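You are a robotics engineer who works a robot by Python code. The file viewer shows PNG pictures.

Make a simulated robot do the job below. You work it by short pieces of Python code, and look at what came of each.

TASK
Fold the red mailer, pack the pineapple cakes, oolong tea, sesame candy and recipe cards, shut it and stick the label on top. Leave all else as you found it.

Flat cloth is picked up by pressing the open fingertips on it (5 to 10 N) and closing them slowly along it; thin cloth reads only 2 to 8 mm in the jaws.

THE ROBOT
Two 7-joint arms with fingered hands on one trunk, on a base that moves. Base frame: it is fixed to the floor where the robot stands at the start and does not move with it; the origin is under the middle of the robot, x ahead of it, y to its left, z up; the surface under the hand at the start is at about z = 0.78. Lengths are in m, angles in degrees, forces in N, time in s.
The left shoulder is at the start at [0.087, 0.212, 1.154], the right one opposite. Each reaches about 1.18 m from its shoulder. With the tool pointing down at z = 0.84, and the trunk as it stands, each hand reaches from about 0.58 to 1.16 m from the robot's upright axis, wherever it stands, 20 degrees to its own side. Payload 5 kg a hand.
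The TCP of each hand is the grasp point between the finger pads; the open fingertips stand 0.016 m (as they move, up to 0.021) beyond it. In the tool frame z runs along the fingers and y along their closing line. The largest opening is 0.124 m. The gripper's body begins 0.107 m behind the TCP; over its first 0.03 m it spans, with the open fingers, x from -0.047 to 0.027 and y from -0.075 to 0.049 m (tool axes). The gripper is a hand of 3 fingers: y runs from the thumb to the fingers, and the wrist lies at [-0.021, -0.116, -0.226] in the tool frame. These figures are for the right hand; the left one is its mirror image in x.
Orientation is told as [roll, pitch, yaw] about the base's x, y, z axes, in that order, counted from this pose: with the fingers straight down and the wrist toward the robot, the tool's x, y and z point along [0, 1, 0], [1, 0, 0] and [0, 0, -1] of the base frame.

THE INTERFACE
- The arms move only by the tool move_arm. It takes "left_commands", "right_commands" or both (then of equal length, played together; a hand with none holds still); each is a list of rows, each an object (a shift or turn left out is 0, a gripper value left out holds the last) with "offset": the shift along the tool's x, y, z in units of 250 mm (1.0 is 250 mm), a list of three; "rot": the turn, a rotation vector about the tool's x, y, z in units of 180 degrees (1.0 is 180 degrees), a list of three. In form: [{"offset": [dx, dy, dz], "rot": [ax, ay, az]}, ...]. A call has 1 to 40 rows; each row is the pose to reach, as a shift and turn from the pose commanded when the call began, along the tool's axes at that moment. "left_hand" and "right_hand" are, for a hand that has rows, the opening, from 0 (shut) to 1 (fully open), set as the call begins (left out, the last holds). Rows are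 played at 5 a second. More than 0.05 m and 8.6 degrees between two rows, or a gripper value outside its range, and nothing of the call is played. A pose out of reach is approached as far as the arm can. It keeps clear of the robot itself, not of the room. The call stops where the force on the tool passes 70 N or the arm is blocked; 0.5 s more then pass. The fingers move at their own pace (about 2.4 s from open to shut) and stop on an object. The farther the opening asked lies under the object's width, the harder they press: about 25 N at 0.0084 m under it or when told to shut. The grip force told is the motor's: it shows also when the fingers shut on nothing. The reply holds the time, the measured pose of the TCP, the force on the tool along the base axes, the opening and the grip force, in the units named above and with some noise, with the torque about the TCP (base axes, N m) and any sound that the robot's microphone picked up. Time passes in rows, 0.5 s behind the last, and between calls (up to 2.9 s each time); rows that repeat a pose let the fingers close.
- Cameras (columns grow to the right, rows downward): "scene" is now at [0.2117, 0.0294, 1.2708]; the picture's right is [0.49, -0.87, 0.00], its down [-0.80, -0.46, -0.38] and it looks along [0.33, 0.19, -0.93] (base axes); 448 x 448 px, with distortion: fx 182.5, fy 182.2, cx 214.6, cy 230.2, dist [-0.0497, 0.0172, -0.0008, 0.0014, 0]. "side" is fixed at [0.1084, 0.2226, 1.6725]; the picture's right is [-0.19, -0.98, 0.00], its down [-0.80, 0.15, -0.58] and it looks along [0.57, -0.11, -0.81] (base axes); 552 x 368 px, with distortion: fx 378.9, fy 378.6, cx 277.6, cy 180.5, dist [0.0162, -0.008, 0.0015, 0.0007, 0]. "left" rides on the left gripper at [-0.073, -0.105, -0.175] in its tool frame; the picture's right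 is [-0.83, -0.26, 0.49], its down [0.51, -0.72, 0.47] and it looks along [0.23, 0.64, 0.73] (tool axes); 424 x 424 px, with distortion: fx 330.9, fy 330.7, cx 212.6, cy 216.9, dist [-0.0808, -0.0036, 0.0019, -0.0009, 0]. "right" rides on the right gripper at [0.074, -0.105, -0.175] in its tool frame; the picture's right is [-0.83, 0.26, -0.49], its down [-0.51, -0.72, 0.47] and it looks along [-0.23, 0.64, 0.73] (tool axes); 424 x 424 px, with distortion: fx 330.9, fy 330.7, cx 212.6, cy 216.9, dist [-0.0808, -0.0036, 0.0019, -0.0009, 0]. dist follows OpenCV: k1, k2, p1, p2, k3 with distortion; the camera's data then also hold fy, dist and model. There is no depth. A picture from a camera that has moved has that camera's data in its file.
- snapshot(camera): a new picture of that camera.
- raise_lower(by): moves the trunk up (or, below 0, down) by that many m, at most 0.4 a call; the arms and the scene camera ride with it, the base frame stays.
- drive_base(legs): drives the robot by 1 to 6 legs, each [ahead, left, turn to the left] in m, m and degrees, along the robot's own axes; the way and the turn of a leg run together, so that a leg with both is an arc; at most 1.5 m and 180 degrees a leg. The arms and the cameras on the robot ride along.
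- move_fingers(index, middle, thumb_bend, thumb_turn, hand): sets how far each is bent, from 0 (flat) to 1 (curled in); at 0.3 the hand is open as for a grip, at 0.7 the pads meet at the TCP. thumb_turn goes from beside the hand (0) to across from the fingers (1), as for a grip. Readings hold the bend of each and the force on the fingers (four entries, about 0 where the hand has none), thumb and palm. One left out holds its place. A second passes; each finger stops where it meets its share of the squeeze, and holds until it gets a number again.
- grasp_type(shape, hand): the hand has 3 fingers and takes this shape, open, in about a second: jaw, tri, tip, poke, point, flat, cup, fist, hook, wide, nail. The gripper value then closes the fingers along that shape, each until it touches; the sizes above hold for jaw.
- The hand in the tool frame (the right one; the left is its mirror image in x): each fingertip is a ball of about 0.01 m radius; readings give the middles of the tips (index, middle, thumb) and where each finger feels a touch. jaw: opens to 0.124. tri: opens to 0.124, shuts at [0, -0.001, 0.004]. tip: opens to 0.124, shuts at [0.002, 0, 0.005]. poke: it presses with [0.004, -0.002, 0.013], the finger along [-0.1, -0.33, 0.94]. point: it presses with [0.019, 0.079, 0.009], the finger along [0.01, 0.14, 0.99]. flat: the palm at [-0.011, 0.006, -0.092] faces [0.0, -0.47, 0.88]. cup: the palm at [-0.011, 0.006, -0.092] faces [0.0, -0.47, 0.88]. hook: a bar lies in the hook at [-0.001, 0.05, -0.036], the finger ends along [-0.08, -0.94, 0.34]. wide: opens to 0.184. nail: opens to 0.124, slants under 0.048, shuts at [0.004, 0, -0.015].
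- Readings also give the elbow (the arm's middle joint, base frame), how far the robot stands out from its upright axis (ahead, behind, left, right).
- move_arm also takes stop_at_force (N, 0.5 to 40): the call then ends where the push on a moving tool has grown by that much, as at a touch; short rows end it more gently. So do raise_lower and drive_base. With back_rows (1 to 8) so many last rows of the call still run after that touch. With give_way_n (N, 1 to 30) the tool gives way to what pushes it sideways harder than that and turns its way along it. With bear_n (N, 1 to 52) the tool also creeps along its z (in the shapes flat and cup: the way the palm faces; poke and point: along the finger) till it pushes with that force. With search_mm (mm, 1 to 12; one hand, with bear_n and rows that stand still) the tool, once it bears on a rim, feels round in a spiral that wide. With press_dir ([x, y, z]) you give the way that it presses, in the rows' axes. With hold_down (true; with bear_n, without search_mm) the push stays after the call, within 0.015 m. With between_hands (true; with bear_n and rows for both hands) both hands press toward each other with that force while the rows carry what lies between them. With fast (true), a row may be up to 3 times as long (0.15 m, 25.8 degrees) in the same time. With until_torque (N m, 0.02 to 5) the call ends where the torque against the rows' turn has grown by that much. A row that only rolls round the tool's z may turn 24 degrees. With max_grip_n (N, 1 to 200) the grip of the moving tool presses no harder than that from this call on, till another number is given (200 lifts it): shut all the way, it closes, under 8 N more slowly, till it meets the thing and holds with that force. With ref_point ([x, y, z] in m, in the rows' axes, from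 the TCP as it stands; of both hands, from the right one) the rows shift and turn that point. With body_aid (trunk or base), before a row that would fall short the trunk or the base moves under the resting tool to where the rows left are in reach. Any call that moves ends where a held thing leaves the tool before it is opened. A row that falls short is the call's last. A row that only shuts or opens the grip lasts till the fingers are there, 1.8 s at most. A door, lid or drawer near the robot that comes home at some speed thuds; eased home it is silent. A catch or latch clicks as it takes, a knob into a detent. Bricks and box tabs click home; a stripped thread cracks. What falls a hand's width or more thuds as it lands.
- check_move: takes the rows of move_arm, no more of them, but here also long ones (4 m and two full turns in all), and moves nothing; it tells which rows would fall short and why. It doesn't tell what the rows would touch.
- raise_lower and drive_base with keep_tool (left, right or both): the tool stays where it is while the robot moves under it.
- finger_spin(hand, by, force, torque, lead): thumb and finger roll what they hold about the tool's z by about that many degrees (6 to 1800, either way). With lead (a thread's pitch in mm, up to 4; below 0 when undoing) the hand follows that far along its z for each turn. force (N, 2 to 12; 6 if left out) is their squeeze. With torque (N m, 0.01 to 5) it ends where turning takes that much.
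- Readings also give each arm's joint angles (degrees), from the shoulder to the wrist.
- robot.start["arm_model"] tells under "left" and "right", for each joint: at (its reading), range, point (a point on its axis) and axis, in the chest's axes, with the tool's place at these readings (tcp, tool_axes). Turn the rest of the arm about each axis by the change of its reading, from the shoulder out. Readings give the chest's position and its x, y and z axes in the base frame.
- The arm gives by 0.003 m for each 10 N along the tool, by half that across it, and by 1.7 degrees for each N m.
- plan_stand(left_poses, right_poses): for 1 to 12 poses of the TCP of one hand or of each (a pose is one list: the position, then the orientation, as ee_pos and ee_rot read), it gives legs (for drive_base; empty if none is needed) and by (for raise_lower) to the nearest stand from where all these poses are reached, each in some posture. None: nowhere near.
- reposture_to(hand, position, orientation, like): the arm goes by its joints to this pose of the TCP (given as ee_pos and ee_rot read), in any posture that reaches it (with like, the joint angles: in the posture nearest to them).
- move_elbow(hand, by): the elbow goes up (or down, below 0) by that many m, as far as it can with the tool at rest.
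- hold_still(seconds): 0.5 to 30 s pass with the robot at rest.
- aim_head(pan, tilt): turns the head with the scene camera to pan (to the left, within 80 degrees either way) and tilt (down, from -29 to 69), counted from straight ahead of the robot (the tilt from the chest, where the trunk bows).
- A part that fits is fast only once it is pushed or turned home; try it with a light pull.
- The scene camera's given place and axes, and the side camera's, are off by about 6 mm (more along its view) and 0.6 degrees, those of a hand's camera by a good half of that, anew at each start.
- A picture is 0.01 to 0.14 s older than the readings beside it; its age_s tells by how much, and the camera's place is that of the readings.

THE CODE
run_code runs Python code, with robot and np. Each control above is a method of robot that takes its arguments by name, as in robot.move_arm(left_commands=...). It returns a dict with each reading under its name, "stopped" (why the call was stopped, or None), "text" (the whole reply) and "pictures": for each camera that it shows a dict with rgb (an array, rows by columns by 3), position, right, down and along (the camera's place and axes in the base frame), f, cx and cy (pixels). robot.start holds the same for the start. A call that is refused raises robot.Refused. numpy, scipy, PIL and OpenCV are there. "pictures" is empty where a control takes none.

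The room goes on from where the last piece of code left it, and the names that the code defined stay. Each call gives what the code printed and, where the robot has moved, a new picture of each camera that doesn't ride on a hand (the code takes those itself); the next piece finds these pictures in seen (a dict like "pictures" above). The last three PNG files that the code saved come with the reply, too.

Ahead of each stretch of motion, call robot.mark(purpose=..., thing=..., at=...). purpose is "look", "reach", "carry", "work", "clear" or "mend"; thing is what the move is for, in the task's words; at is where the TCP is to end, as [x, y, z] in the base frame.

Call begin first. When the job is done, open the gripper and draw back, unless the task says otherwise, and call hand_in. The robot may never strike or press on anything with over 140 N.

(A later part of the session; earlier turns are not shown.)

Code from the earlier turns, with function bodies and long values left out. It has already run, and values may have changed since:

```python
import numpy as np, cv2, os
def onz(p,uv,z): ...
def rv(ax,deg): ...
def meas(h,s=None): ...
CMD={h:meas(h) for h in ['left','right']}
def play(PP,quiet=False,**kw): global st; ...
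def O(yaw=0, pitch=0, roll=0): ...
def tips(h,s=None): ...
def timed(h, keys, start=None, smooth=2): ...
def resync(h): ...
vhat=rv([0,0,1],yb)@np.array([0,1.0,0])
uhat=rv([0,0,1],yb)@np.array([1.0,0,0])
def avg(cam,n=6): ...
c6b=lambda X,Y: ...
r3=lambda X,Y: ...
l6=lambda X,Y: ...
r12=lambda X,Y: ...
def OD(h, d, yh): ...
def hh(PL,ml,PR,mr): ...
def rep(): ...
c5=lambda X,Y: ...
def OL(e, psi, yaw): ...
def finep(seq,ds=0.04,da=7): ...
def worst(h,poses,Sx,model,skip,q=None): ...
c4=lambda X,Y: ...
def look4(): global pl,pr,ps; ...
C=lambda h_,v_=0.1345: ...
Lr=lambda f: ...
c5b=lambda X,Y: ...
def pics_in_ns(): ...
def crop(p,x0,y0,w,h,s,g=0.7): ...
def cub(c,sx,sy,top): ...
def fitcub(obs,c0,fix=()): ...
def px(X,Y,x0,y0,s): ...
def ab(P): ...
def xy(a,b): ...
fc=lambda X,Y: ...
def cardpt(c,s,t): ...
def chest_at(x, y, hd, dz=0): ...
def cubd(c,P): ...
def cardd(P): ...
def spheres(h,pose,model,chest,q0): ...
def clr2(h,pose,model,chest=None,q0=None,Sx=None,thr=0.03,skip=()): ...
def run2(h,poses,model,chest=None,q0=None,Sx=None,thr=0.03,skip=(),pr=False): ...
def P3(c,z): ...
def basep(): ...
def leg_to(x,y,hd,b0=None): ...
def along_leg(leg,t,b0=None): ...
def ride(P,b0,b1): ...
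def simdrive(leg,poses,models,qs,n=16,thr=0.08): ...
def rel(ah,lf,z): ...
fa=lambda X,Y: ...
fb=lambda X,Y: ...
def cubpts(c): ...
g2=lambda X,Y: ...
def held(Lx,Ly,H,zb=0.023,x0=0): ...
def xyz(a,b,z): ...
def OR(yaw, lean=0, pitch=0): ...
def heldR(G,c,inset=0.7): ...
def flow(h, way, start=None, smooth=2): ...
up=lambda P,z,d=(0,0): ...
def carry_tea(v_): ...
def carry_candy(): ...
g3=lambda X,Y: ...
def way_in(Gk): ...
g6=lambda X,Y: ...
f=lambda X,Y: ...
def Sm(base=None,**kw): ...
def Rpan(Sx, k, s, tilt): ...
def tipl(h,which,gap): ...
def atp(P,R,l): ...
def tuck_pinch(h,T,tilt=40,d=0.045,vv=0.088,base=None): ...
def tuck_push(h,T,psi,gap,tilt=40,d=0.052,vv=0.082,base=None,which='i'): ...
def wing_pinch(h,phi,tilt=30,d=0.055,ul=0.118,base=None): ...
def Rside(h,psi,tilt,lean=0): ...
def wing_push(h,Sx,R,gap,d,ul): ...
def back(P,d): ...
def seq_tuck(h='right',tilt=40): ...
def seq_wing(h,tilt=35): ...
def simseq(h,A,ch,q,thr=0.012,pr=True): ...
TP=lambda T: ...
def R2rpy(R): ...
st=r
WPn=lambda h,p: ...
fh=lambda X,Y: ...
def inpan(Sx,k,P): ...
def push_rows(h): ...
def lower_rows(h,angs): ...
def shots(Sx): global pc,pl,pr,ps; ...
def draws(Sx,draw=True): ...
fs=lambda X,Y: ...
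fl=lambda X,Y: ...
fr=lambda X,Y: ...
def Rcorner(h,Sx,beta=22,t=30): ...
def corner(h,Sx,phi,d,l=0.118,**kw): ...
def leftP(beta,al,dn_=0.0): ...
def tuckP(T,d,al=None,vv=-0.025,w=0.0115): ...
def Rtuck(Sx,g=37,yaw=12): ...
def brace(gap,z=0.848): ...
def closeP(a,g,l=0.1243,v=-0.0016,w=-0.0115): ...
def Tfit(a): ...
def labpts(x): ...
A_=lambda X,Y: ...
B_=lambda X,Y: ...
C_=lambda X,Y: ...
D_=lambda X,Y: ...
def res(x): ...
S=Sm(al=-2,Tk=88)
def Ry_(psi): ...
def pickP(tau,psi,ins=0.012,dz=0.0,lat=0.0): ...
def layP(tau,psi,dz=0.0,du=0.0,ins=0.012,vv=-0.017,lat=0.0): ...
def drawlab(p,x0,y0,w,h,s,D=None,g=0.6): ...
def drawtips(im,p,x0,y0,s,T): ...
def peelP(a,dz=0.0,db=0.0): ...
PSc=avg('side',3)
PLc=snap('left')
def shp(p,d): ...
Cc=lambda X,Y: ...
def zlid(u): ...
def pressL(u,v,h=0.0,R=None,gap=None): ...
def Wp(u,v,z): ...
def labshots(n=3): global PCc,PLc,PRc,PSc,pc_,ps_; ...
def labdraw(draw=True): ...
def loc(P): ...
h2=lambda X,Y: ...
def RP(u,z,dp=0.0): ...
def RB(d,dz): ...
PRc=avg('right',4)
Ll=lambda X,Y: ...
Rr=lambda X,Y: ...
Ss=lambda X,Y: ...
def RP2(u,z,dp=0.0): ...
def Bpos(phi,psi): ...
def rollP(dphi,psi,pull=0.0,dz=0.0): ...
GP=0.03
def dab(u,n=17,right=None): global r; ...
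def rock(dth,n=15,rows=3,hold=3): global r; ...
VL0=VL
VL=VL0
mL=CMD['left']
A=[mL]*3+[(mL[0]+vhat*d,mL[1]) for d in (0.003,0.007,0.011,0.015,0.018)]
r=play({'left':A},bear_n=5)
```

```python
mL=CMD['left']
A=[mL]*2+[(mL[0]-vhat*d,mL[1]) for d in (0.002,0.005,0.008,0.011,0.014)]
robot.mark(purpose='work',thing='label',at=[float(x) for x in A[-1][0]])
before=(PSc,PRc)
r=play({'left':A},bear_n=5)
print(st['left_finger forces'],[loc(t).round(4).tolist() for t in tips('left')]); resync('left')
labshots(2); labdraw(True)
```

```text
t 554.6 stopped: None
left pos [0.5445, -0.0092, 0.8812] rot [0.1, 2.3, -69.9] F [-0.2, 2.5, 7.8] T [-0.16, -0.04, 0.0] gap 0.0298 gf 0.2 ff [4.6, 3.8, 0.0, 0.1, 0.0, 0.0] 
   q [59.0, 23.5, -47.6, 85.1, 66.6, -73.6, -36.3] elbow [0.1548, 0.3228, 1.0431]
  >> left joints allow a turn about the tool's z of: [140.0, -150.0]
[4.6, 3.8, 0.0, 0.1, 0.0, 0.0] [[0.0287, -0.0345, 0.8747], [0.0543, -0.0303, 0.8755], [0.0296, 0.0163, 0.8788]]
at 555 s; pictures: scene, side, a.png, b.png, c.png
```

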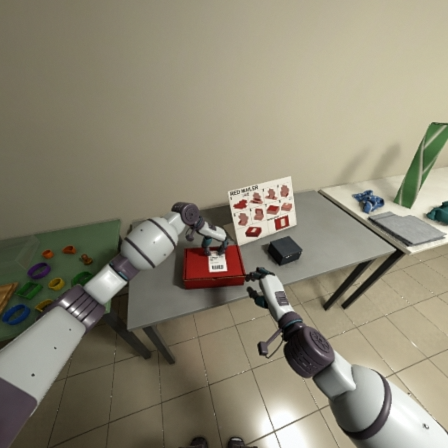

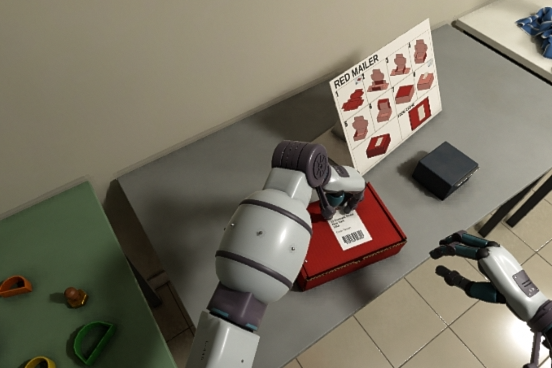

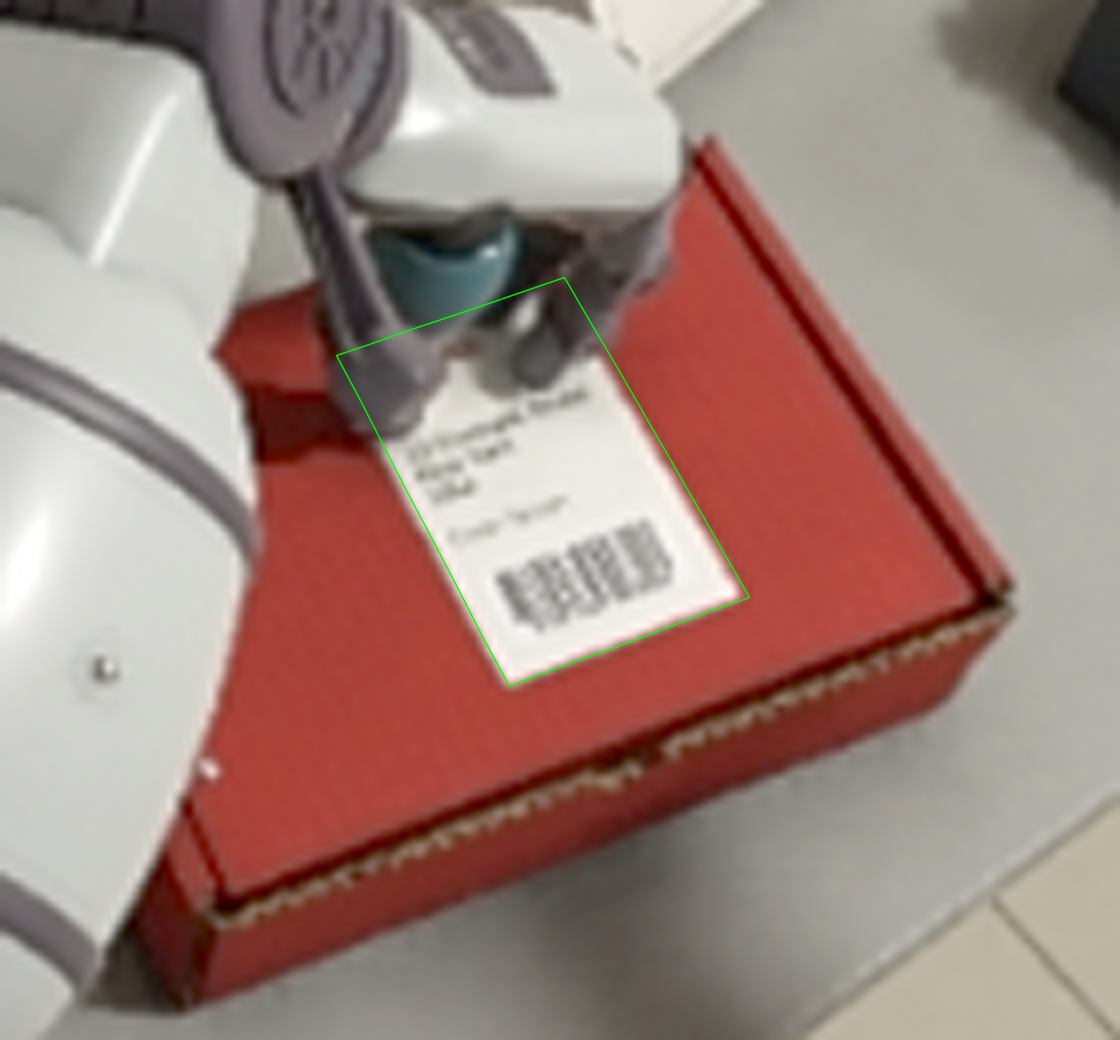

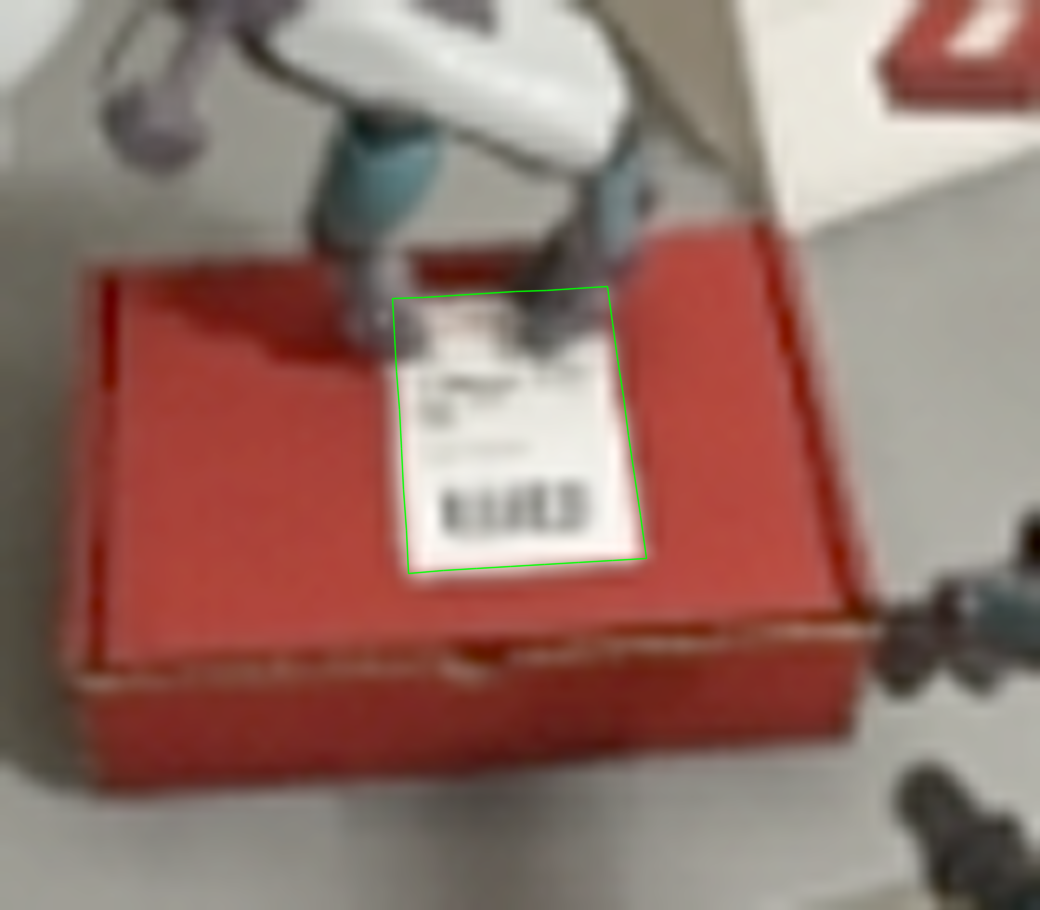

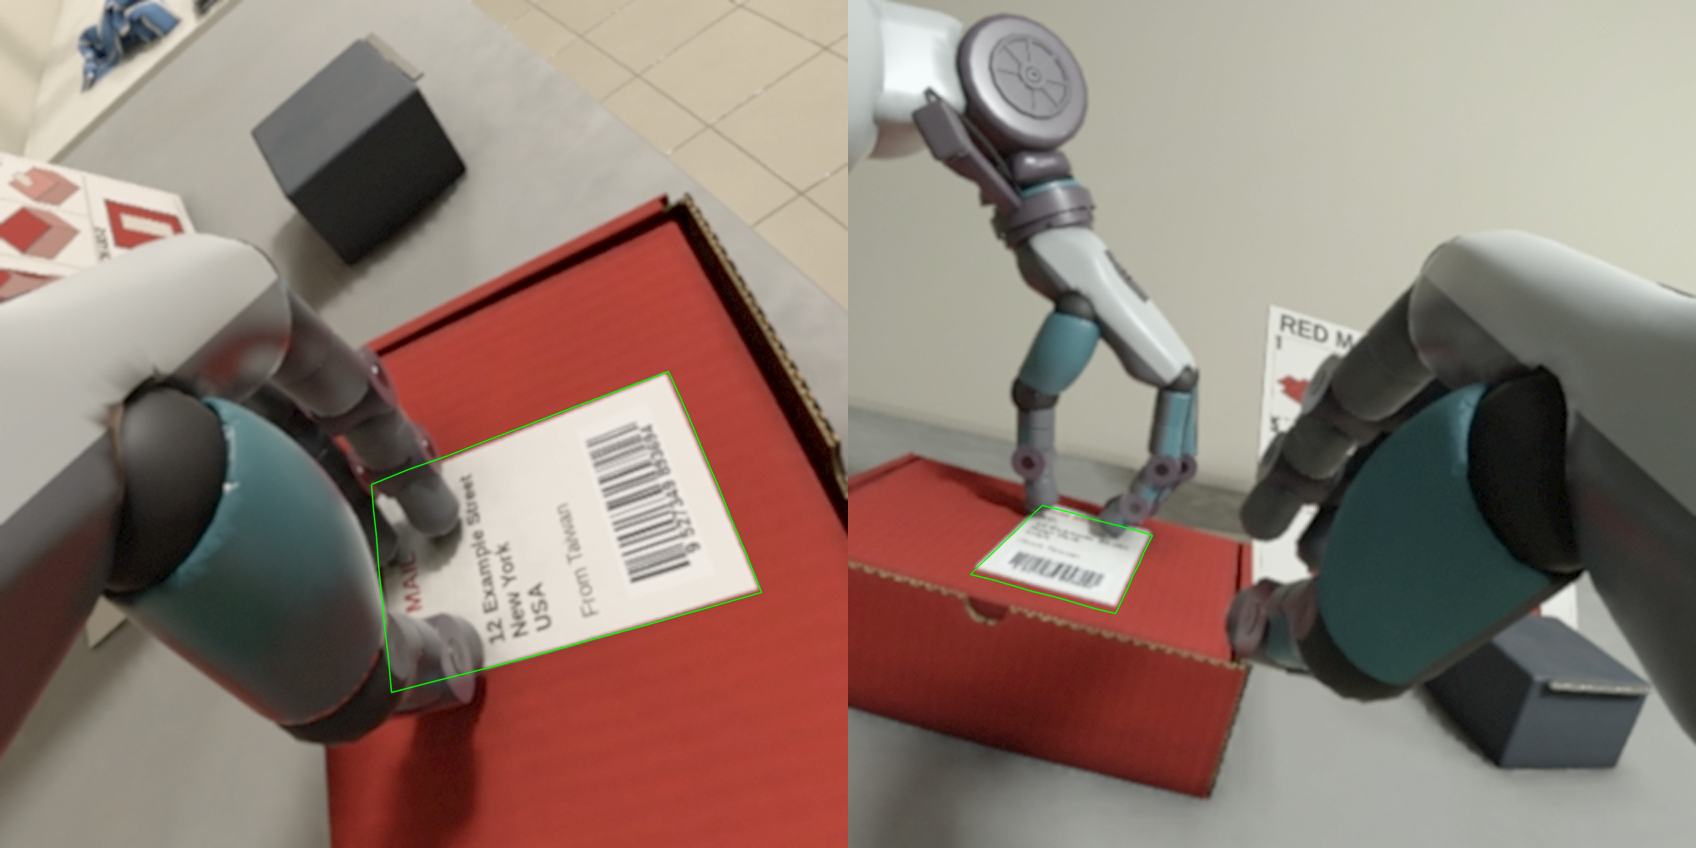

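```python
mL=CMD['left']; it=mL[0]+mL[1]@tipl('left','i',GP); l0=loc(it); print(l0.round(4))
Rw=rv(uhat,1.5)@mL[1]
def wp(u,v): return atp(Wp(u,v,l0[2]+zlid(u)-zlid(l0[0])),Rw,tipl('left','i',GP))
A=timed('left',[(2,wp(0.025,-0.050)),(3,wp(0.024,-0.051)),(9,wp(0.024,0.012)),(13,wp(-0.011,0.012)),(19,wp(-0.011,-0.051)),(23,wp(-0.045,-0.051)),(29,wp(-0.045,0.010))],smooth=1)
robot.mark(purpose='work',thing='label',at=[float(x) for x in A[-1][0]])
r=play({'left':A},bear_n=11)
print(st['left_finger forces'],[loc(t).round(4).tolist() for t in tips('left')]); resync('left')
labshots(2); labdraw(True)
```

```text
[ 0.0305 -0.036   0.8737]
t 560.9 stopped: None
left pos [0.4636, 0.0194, 0.8796] rot [0.4, 3.3, -70.3] F [-0.4, -2.3, 8.9] T [-0.23, -0.04, -0.06] gap 0.0298 gf 0.1 ff [9.5, 1.5, 0.0, 0.0, 0.1, 0.1] 
   q [52.5, 31.4, -46.5, 99.4, 65.7, -74.4, -31.4] elbow [0.096, 0.3788, 1.0323]
  >> left joints allow a turn about the tool's z of: [160.0, -150.0]
[9.5, 1.5, 0.0, 0.0, 0.1, 0.1] [[-0.0457, 0.0106, 0.8741], [-0.0213, 0.0122, 0.8741], [-0.0448, 0.0588, 0.8777]]
at 561 s; pictures: scene, side, a.png, b.png, c.png
```

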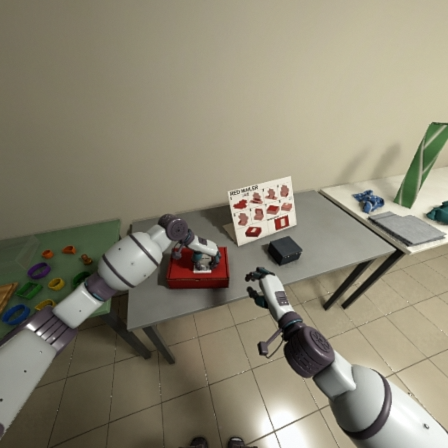

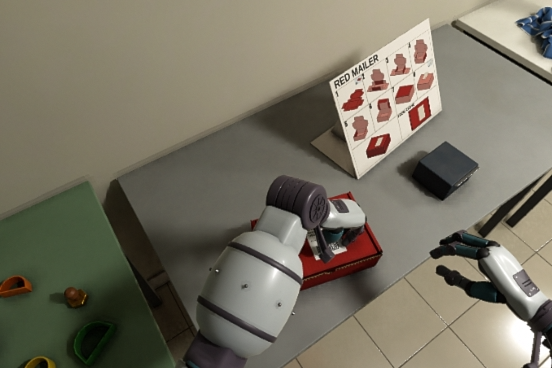

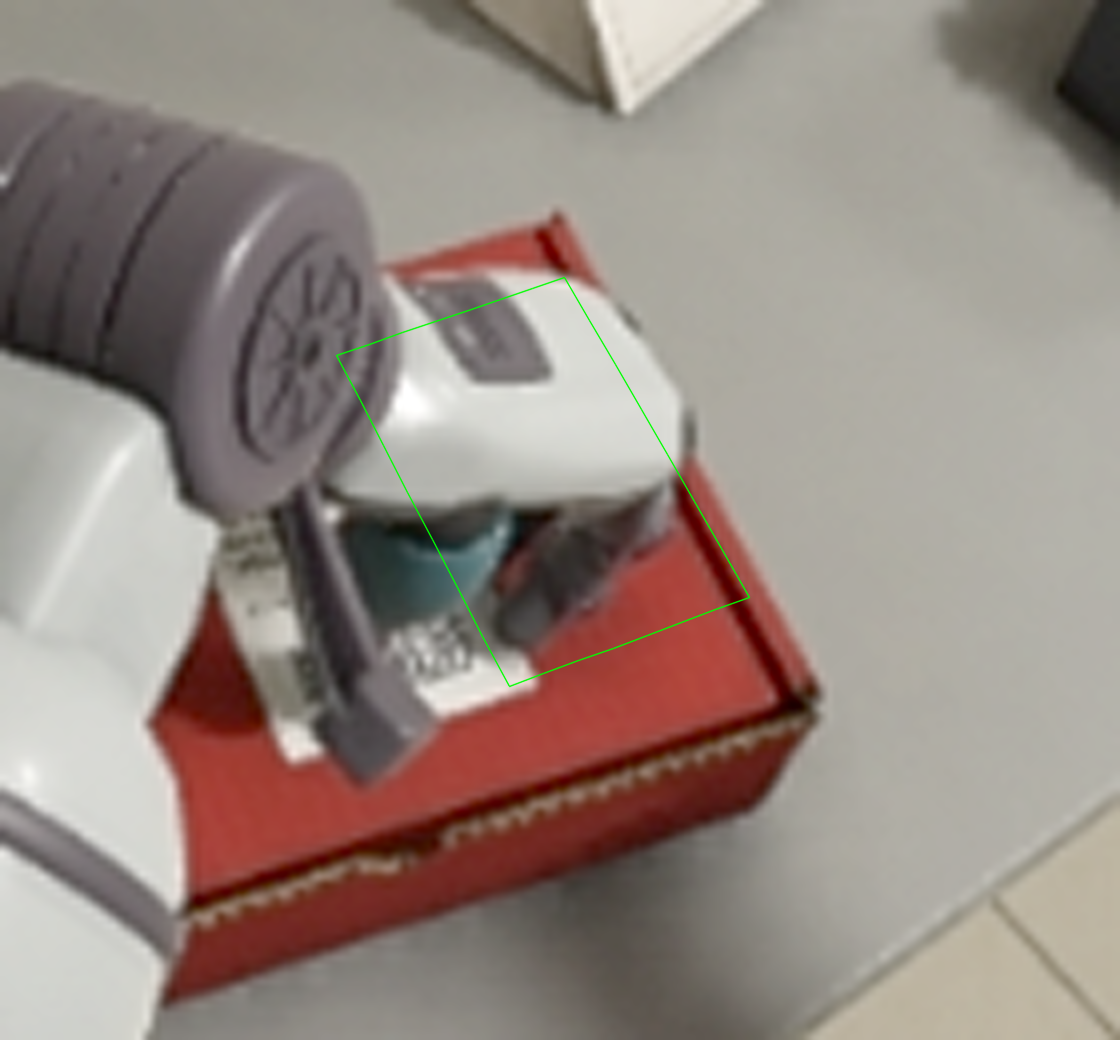

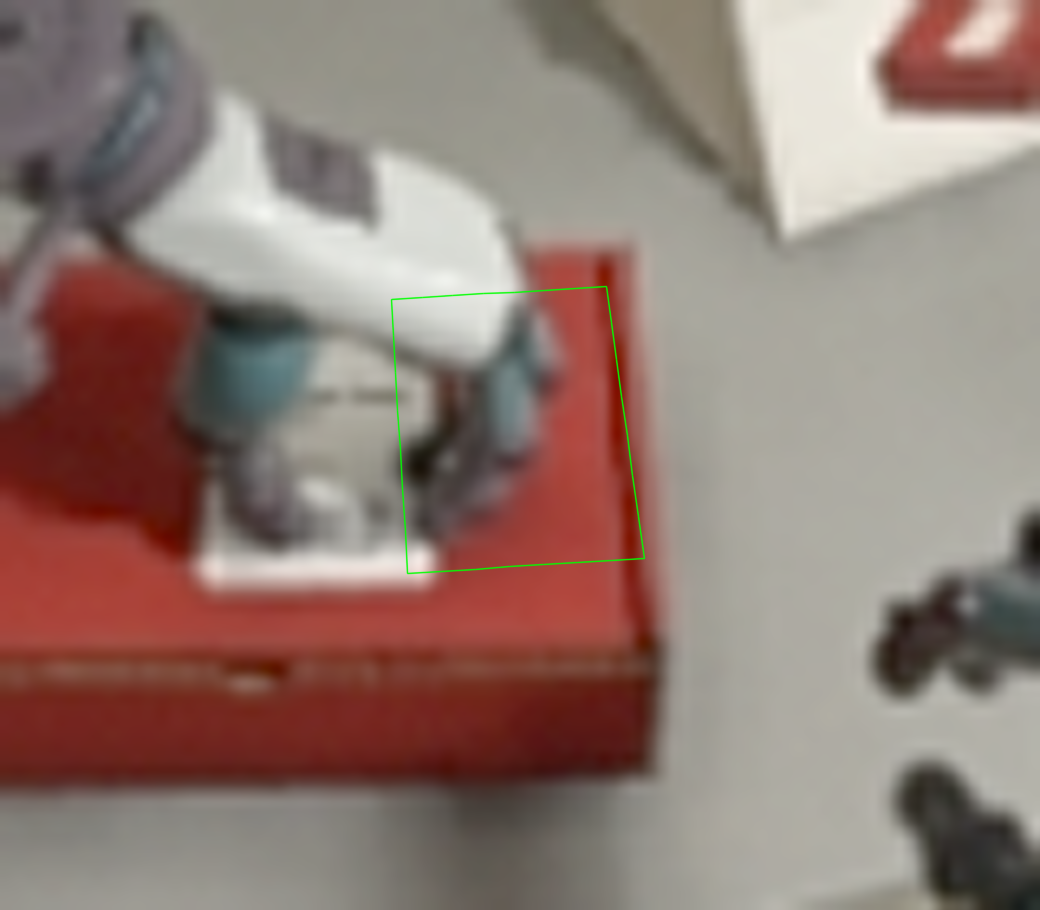

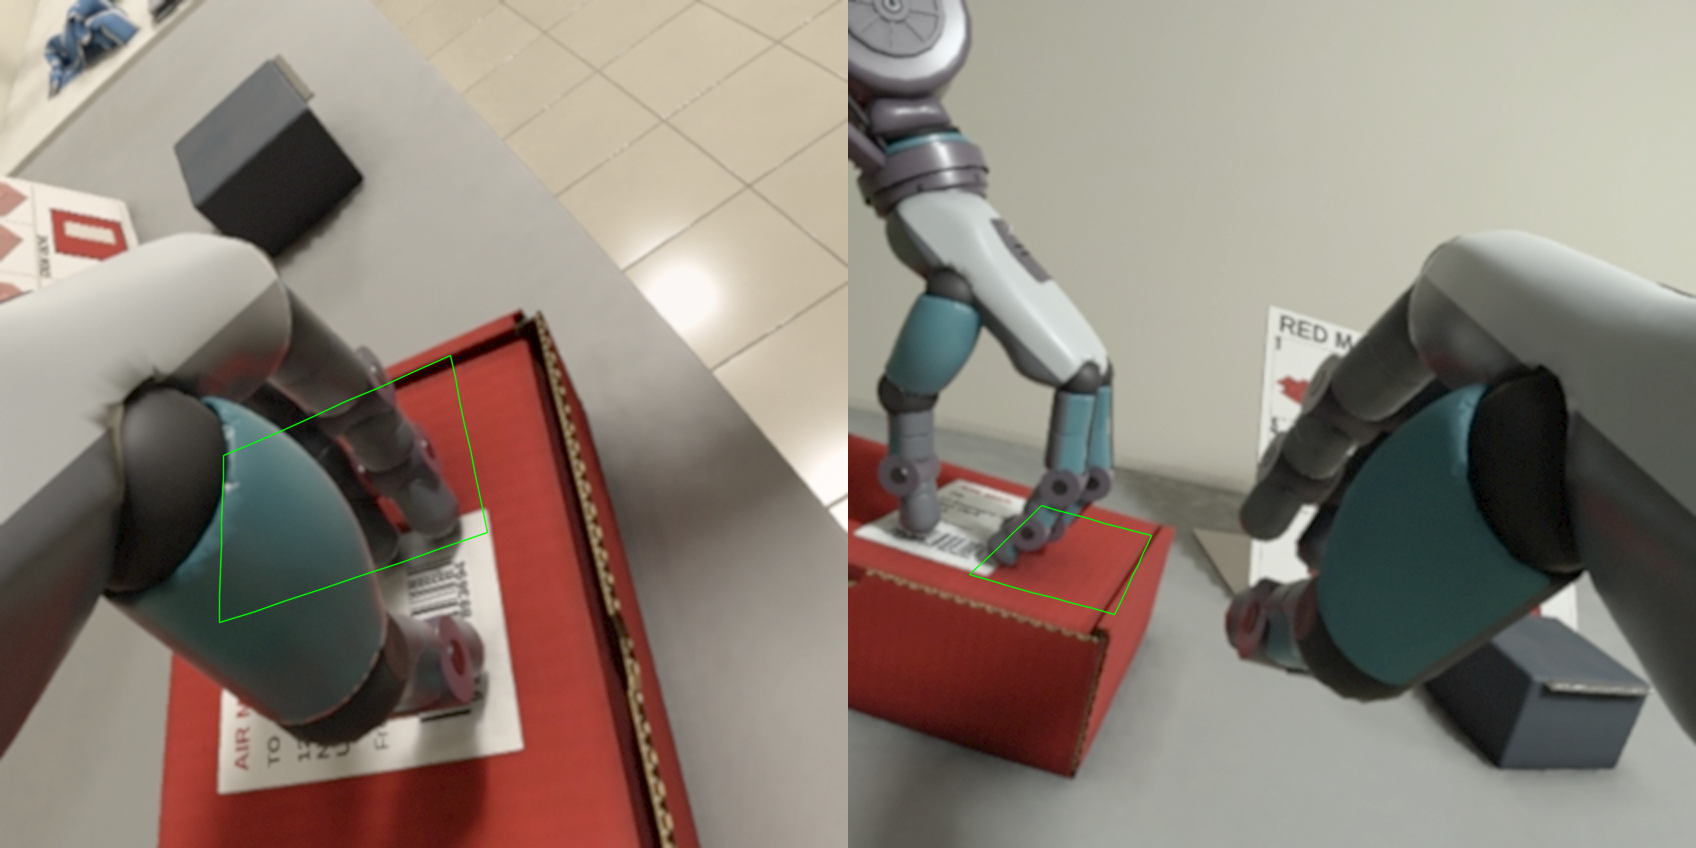

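```python
C3={k:onz(PLc,h2(*uv),z)[0] for k,uv,z in (('NR',(487,508),0.862),('NL',(523,748),0.862),('FL',(219,794),0.8655))}
for k,v in C3.items(): print(k,loc(v).round(4))
e_=C3['FL']-C3['NL']; n_=C3['NL']-C3['NR']; ya=np.degrees(np.arctan2(e_[1],e_[0])); yb_=np.degrees(np.arctan2(n_[1],n_[0]))-90; print(ya,yb_,np.linalg.norm(e_),np.linalg.norm(n_))
cen=(C3['FL']+C3['NR'])/2; S['yaw']=float((ya+yb_)/2)
uhat=np.array([np.cos(np.radians(S['yaw'])),np.sin(np.radians(S['yaw'])),0]); vhat=np.array([-uhat[1],uhat[0],0])
c0=cen-uhat*0.001-vhat*(VL+0.0005); S['x'],S['y']=float(c0[0]),float(c0[1]); print(S['x'],S['y'],S['yaw'])
print([loc(t).round(4).tolist() for t in tips('left')],st.get('left_touch'))
print('corners a,b',[np.round(ab(Wp(u,v,0)),3).tolist() for u,v in ((-0.087,0.13),(-0.087,-0.13),(0.087,0.13))])
labdraw(True)
```

```text
NR [-0.0619  0.0115  0.862 ]
NL [-0.0575  0.088   0.862 ]
FL [0.0561 0.0825 0.8655]
7.346129137406075 6.865764638411392 0.1138464319336495 0.07663142667313724
0.4948322612614193 0.05862065742499761 7.1059468879087335
[[-0.0399, -0.0578, 0.8741], [-0.0156, -0.0549, 0.8741], [-0.0415, -0.0096, 0.8777]] [[-0.0077, 0.0232, 0.0166], [0.0167, 0.019, 0.0158], None]
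corners a,b [[0.122, -0.179], [0.052, -0.429], [0.289, -0.226]]
at 561 s; pictures: a.png, b.png, c.png
```

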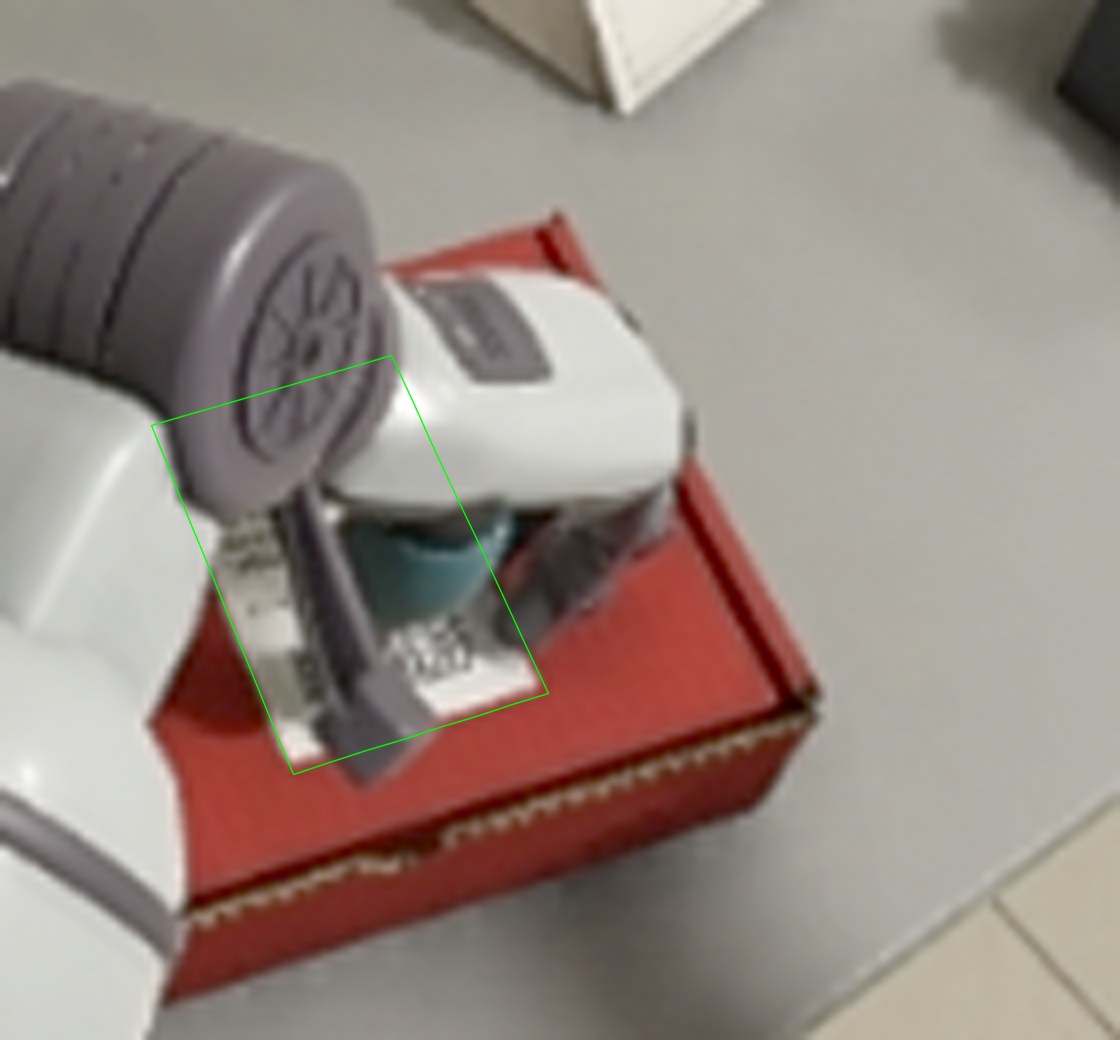

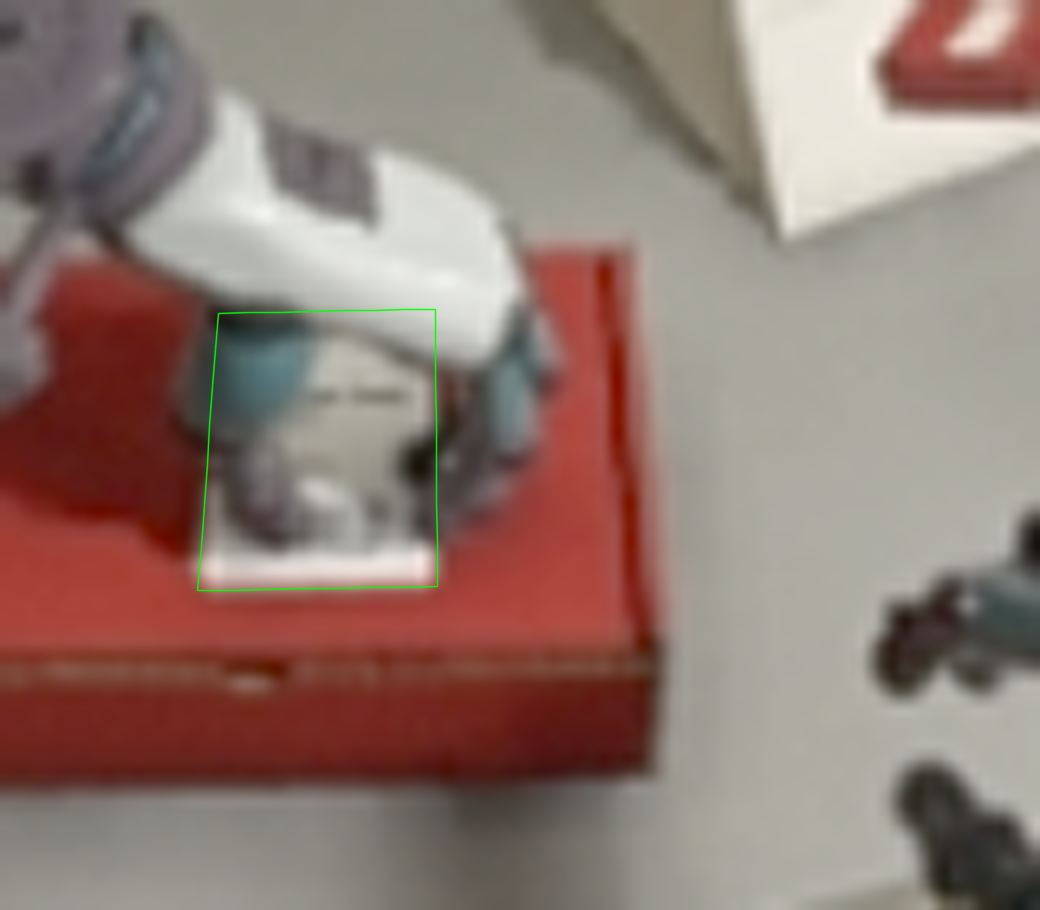

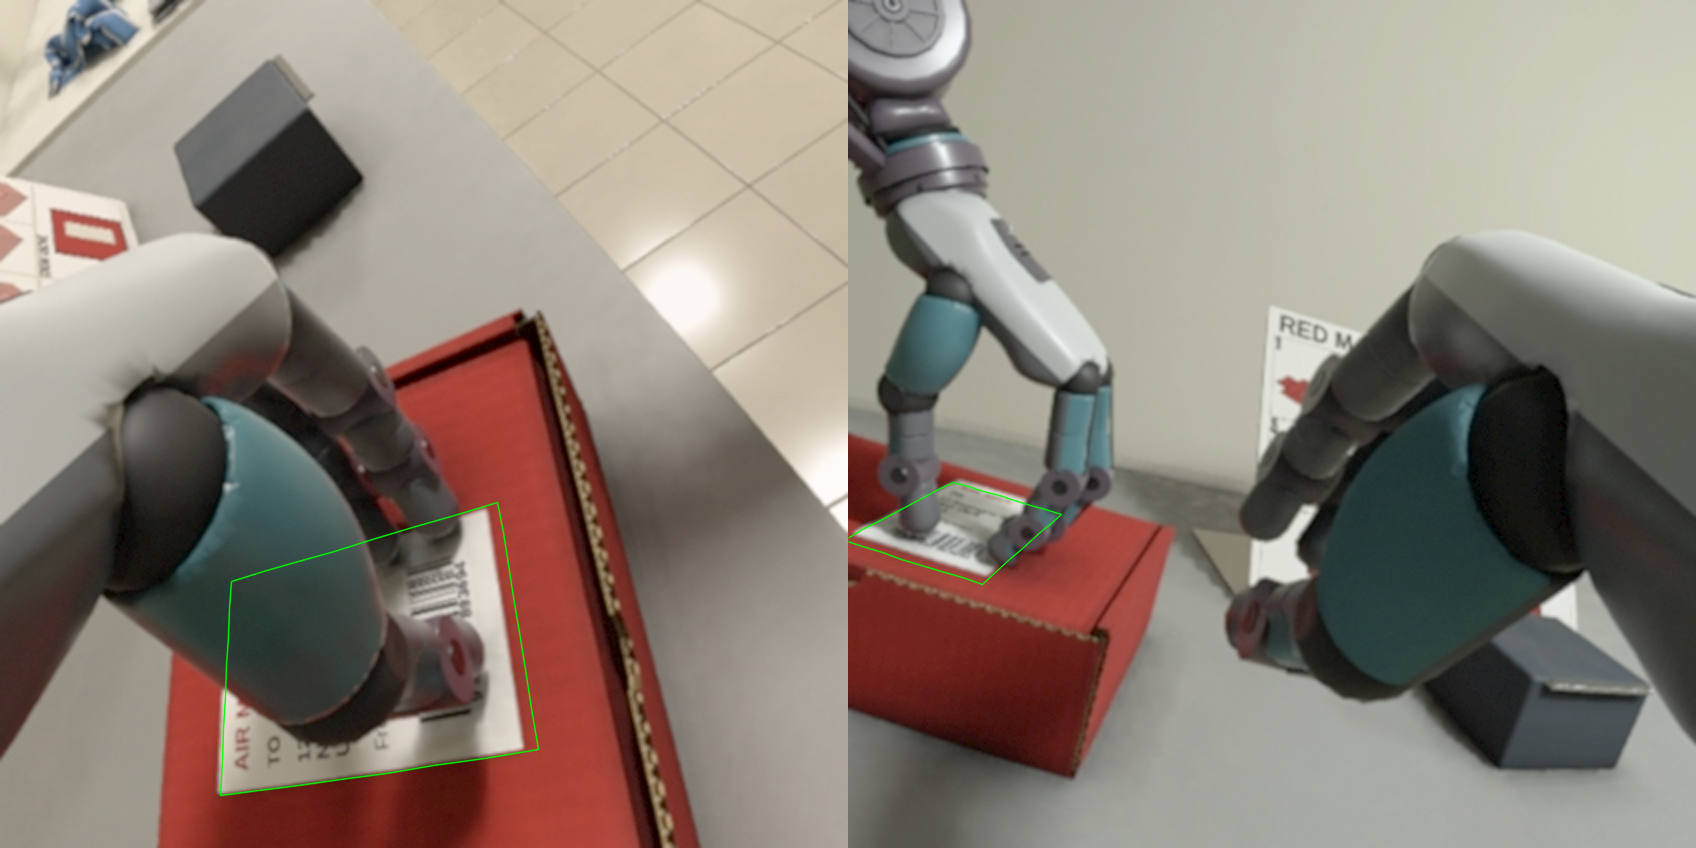

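```python
mL=CMD['left']; Rw=mL[1]
def wp(u,v,h=0.0): return atp(Wp(u,v,0.8745+h),Rw,tipl('left','i',GP))
print(loc(mL[0]+mL[1]@tipl('left','i',GP)).round(4))
robot.mark(purpose='work',thing='label',at=[float(x) for x in wp(-0.043,0.006)[0]])
r=play({'left':[wp(-0.040,-0.057,0.003),wp(-0.040,-0.056,0.008),wp(-0.042,-0.049,0.008),wp(-0.043,-0.044,0.003)]})
resync('left'); mL=CMD['left']
A=[mL]*3+[(mL[0]+vhat*d,mL[1]) for d in (0.003,0.009,0.017,0.025,0.033,0.041,0.047,0.05)]
r=play({'left':A},bear_n=9)
print(st['left_finger forces'],[loc(t).round(4).tolist() for t in tips('left')]); resync('left')
labshots(2); labdraw(True)
```

```text
[-0.0394 -0.0577  0.8693]
t 562.1 stopped: None
left pos [0.4579, 0.0352, 0.8834] rot [0.2, 3.8, -70.3] F [-1.4, 0.4, -0.5] T [-0.03, -0.01, -0.05] gap 0.0303 gf 0.1 ff [0.1, 0.0, 0.0, 0.0, 0.1, 0.0] 
   q [52.2, 32.9, -45.9, 100.5, 66.4, -75.1, -31.5] elbow [0.0882, 0.3866, 1.0328]
  >> left joints allow a turn about the tool's z of: [160.0, -160.0]
t 564.8 stopped: None
left pos [0.4527, 0.0825, 0.88] rot [0.3, 3.3, -70.3] F [-0.8, -0.8, 5.9] T [-0.17, -0.1, -0.02] gap 0.0312 gf 0.0 ff [1.0, 4.7, 0.0, 0.0, 0.1, 0.0] 
   q [50.5, 37.1, -43.5, 100.6, 70.0, -74.2, -35.6] elbow [0.066, 0.4206, 1.0405]
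  >> left joints allow a turn about the tool's z of: [160.0, -170.0]
[1.0, 4.7, 0.0, 0.0, 0.1, 0.0] [[-0.0422, 0.0044, 0.8744], [-0.0188, 0.0082, 0.8742], [-0.0445, 0.0543, 0.8781]]
at 565 s; pictures: scene, side, a.png, b.png, c.png
```

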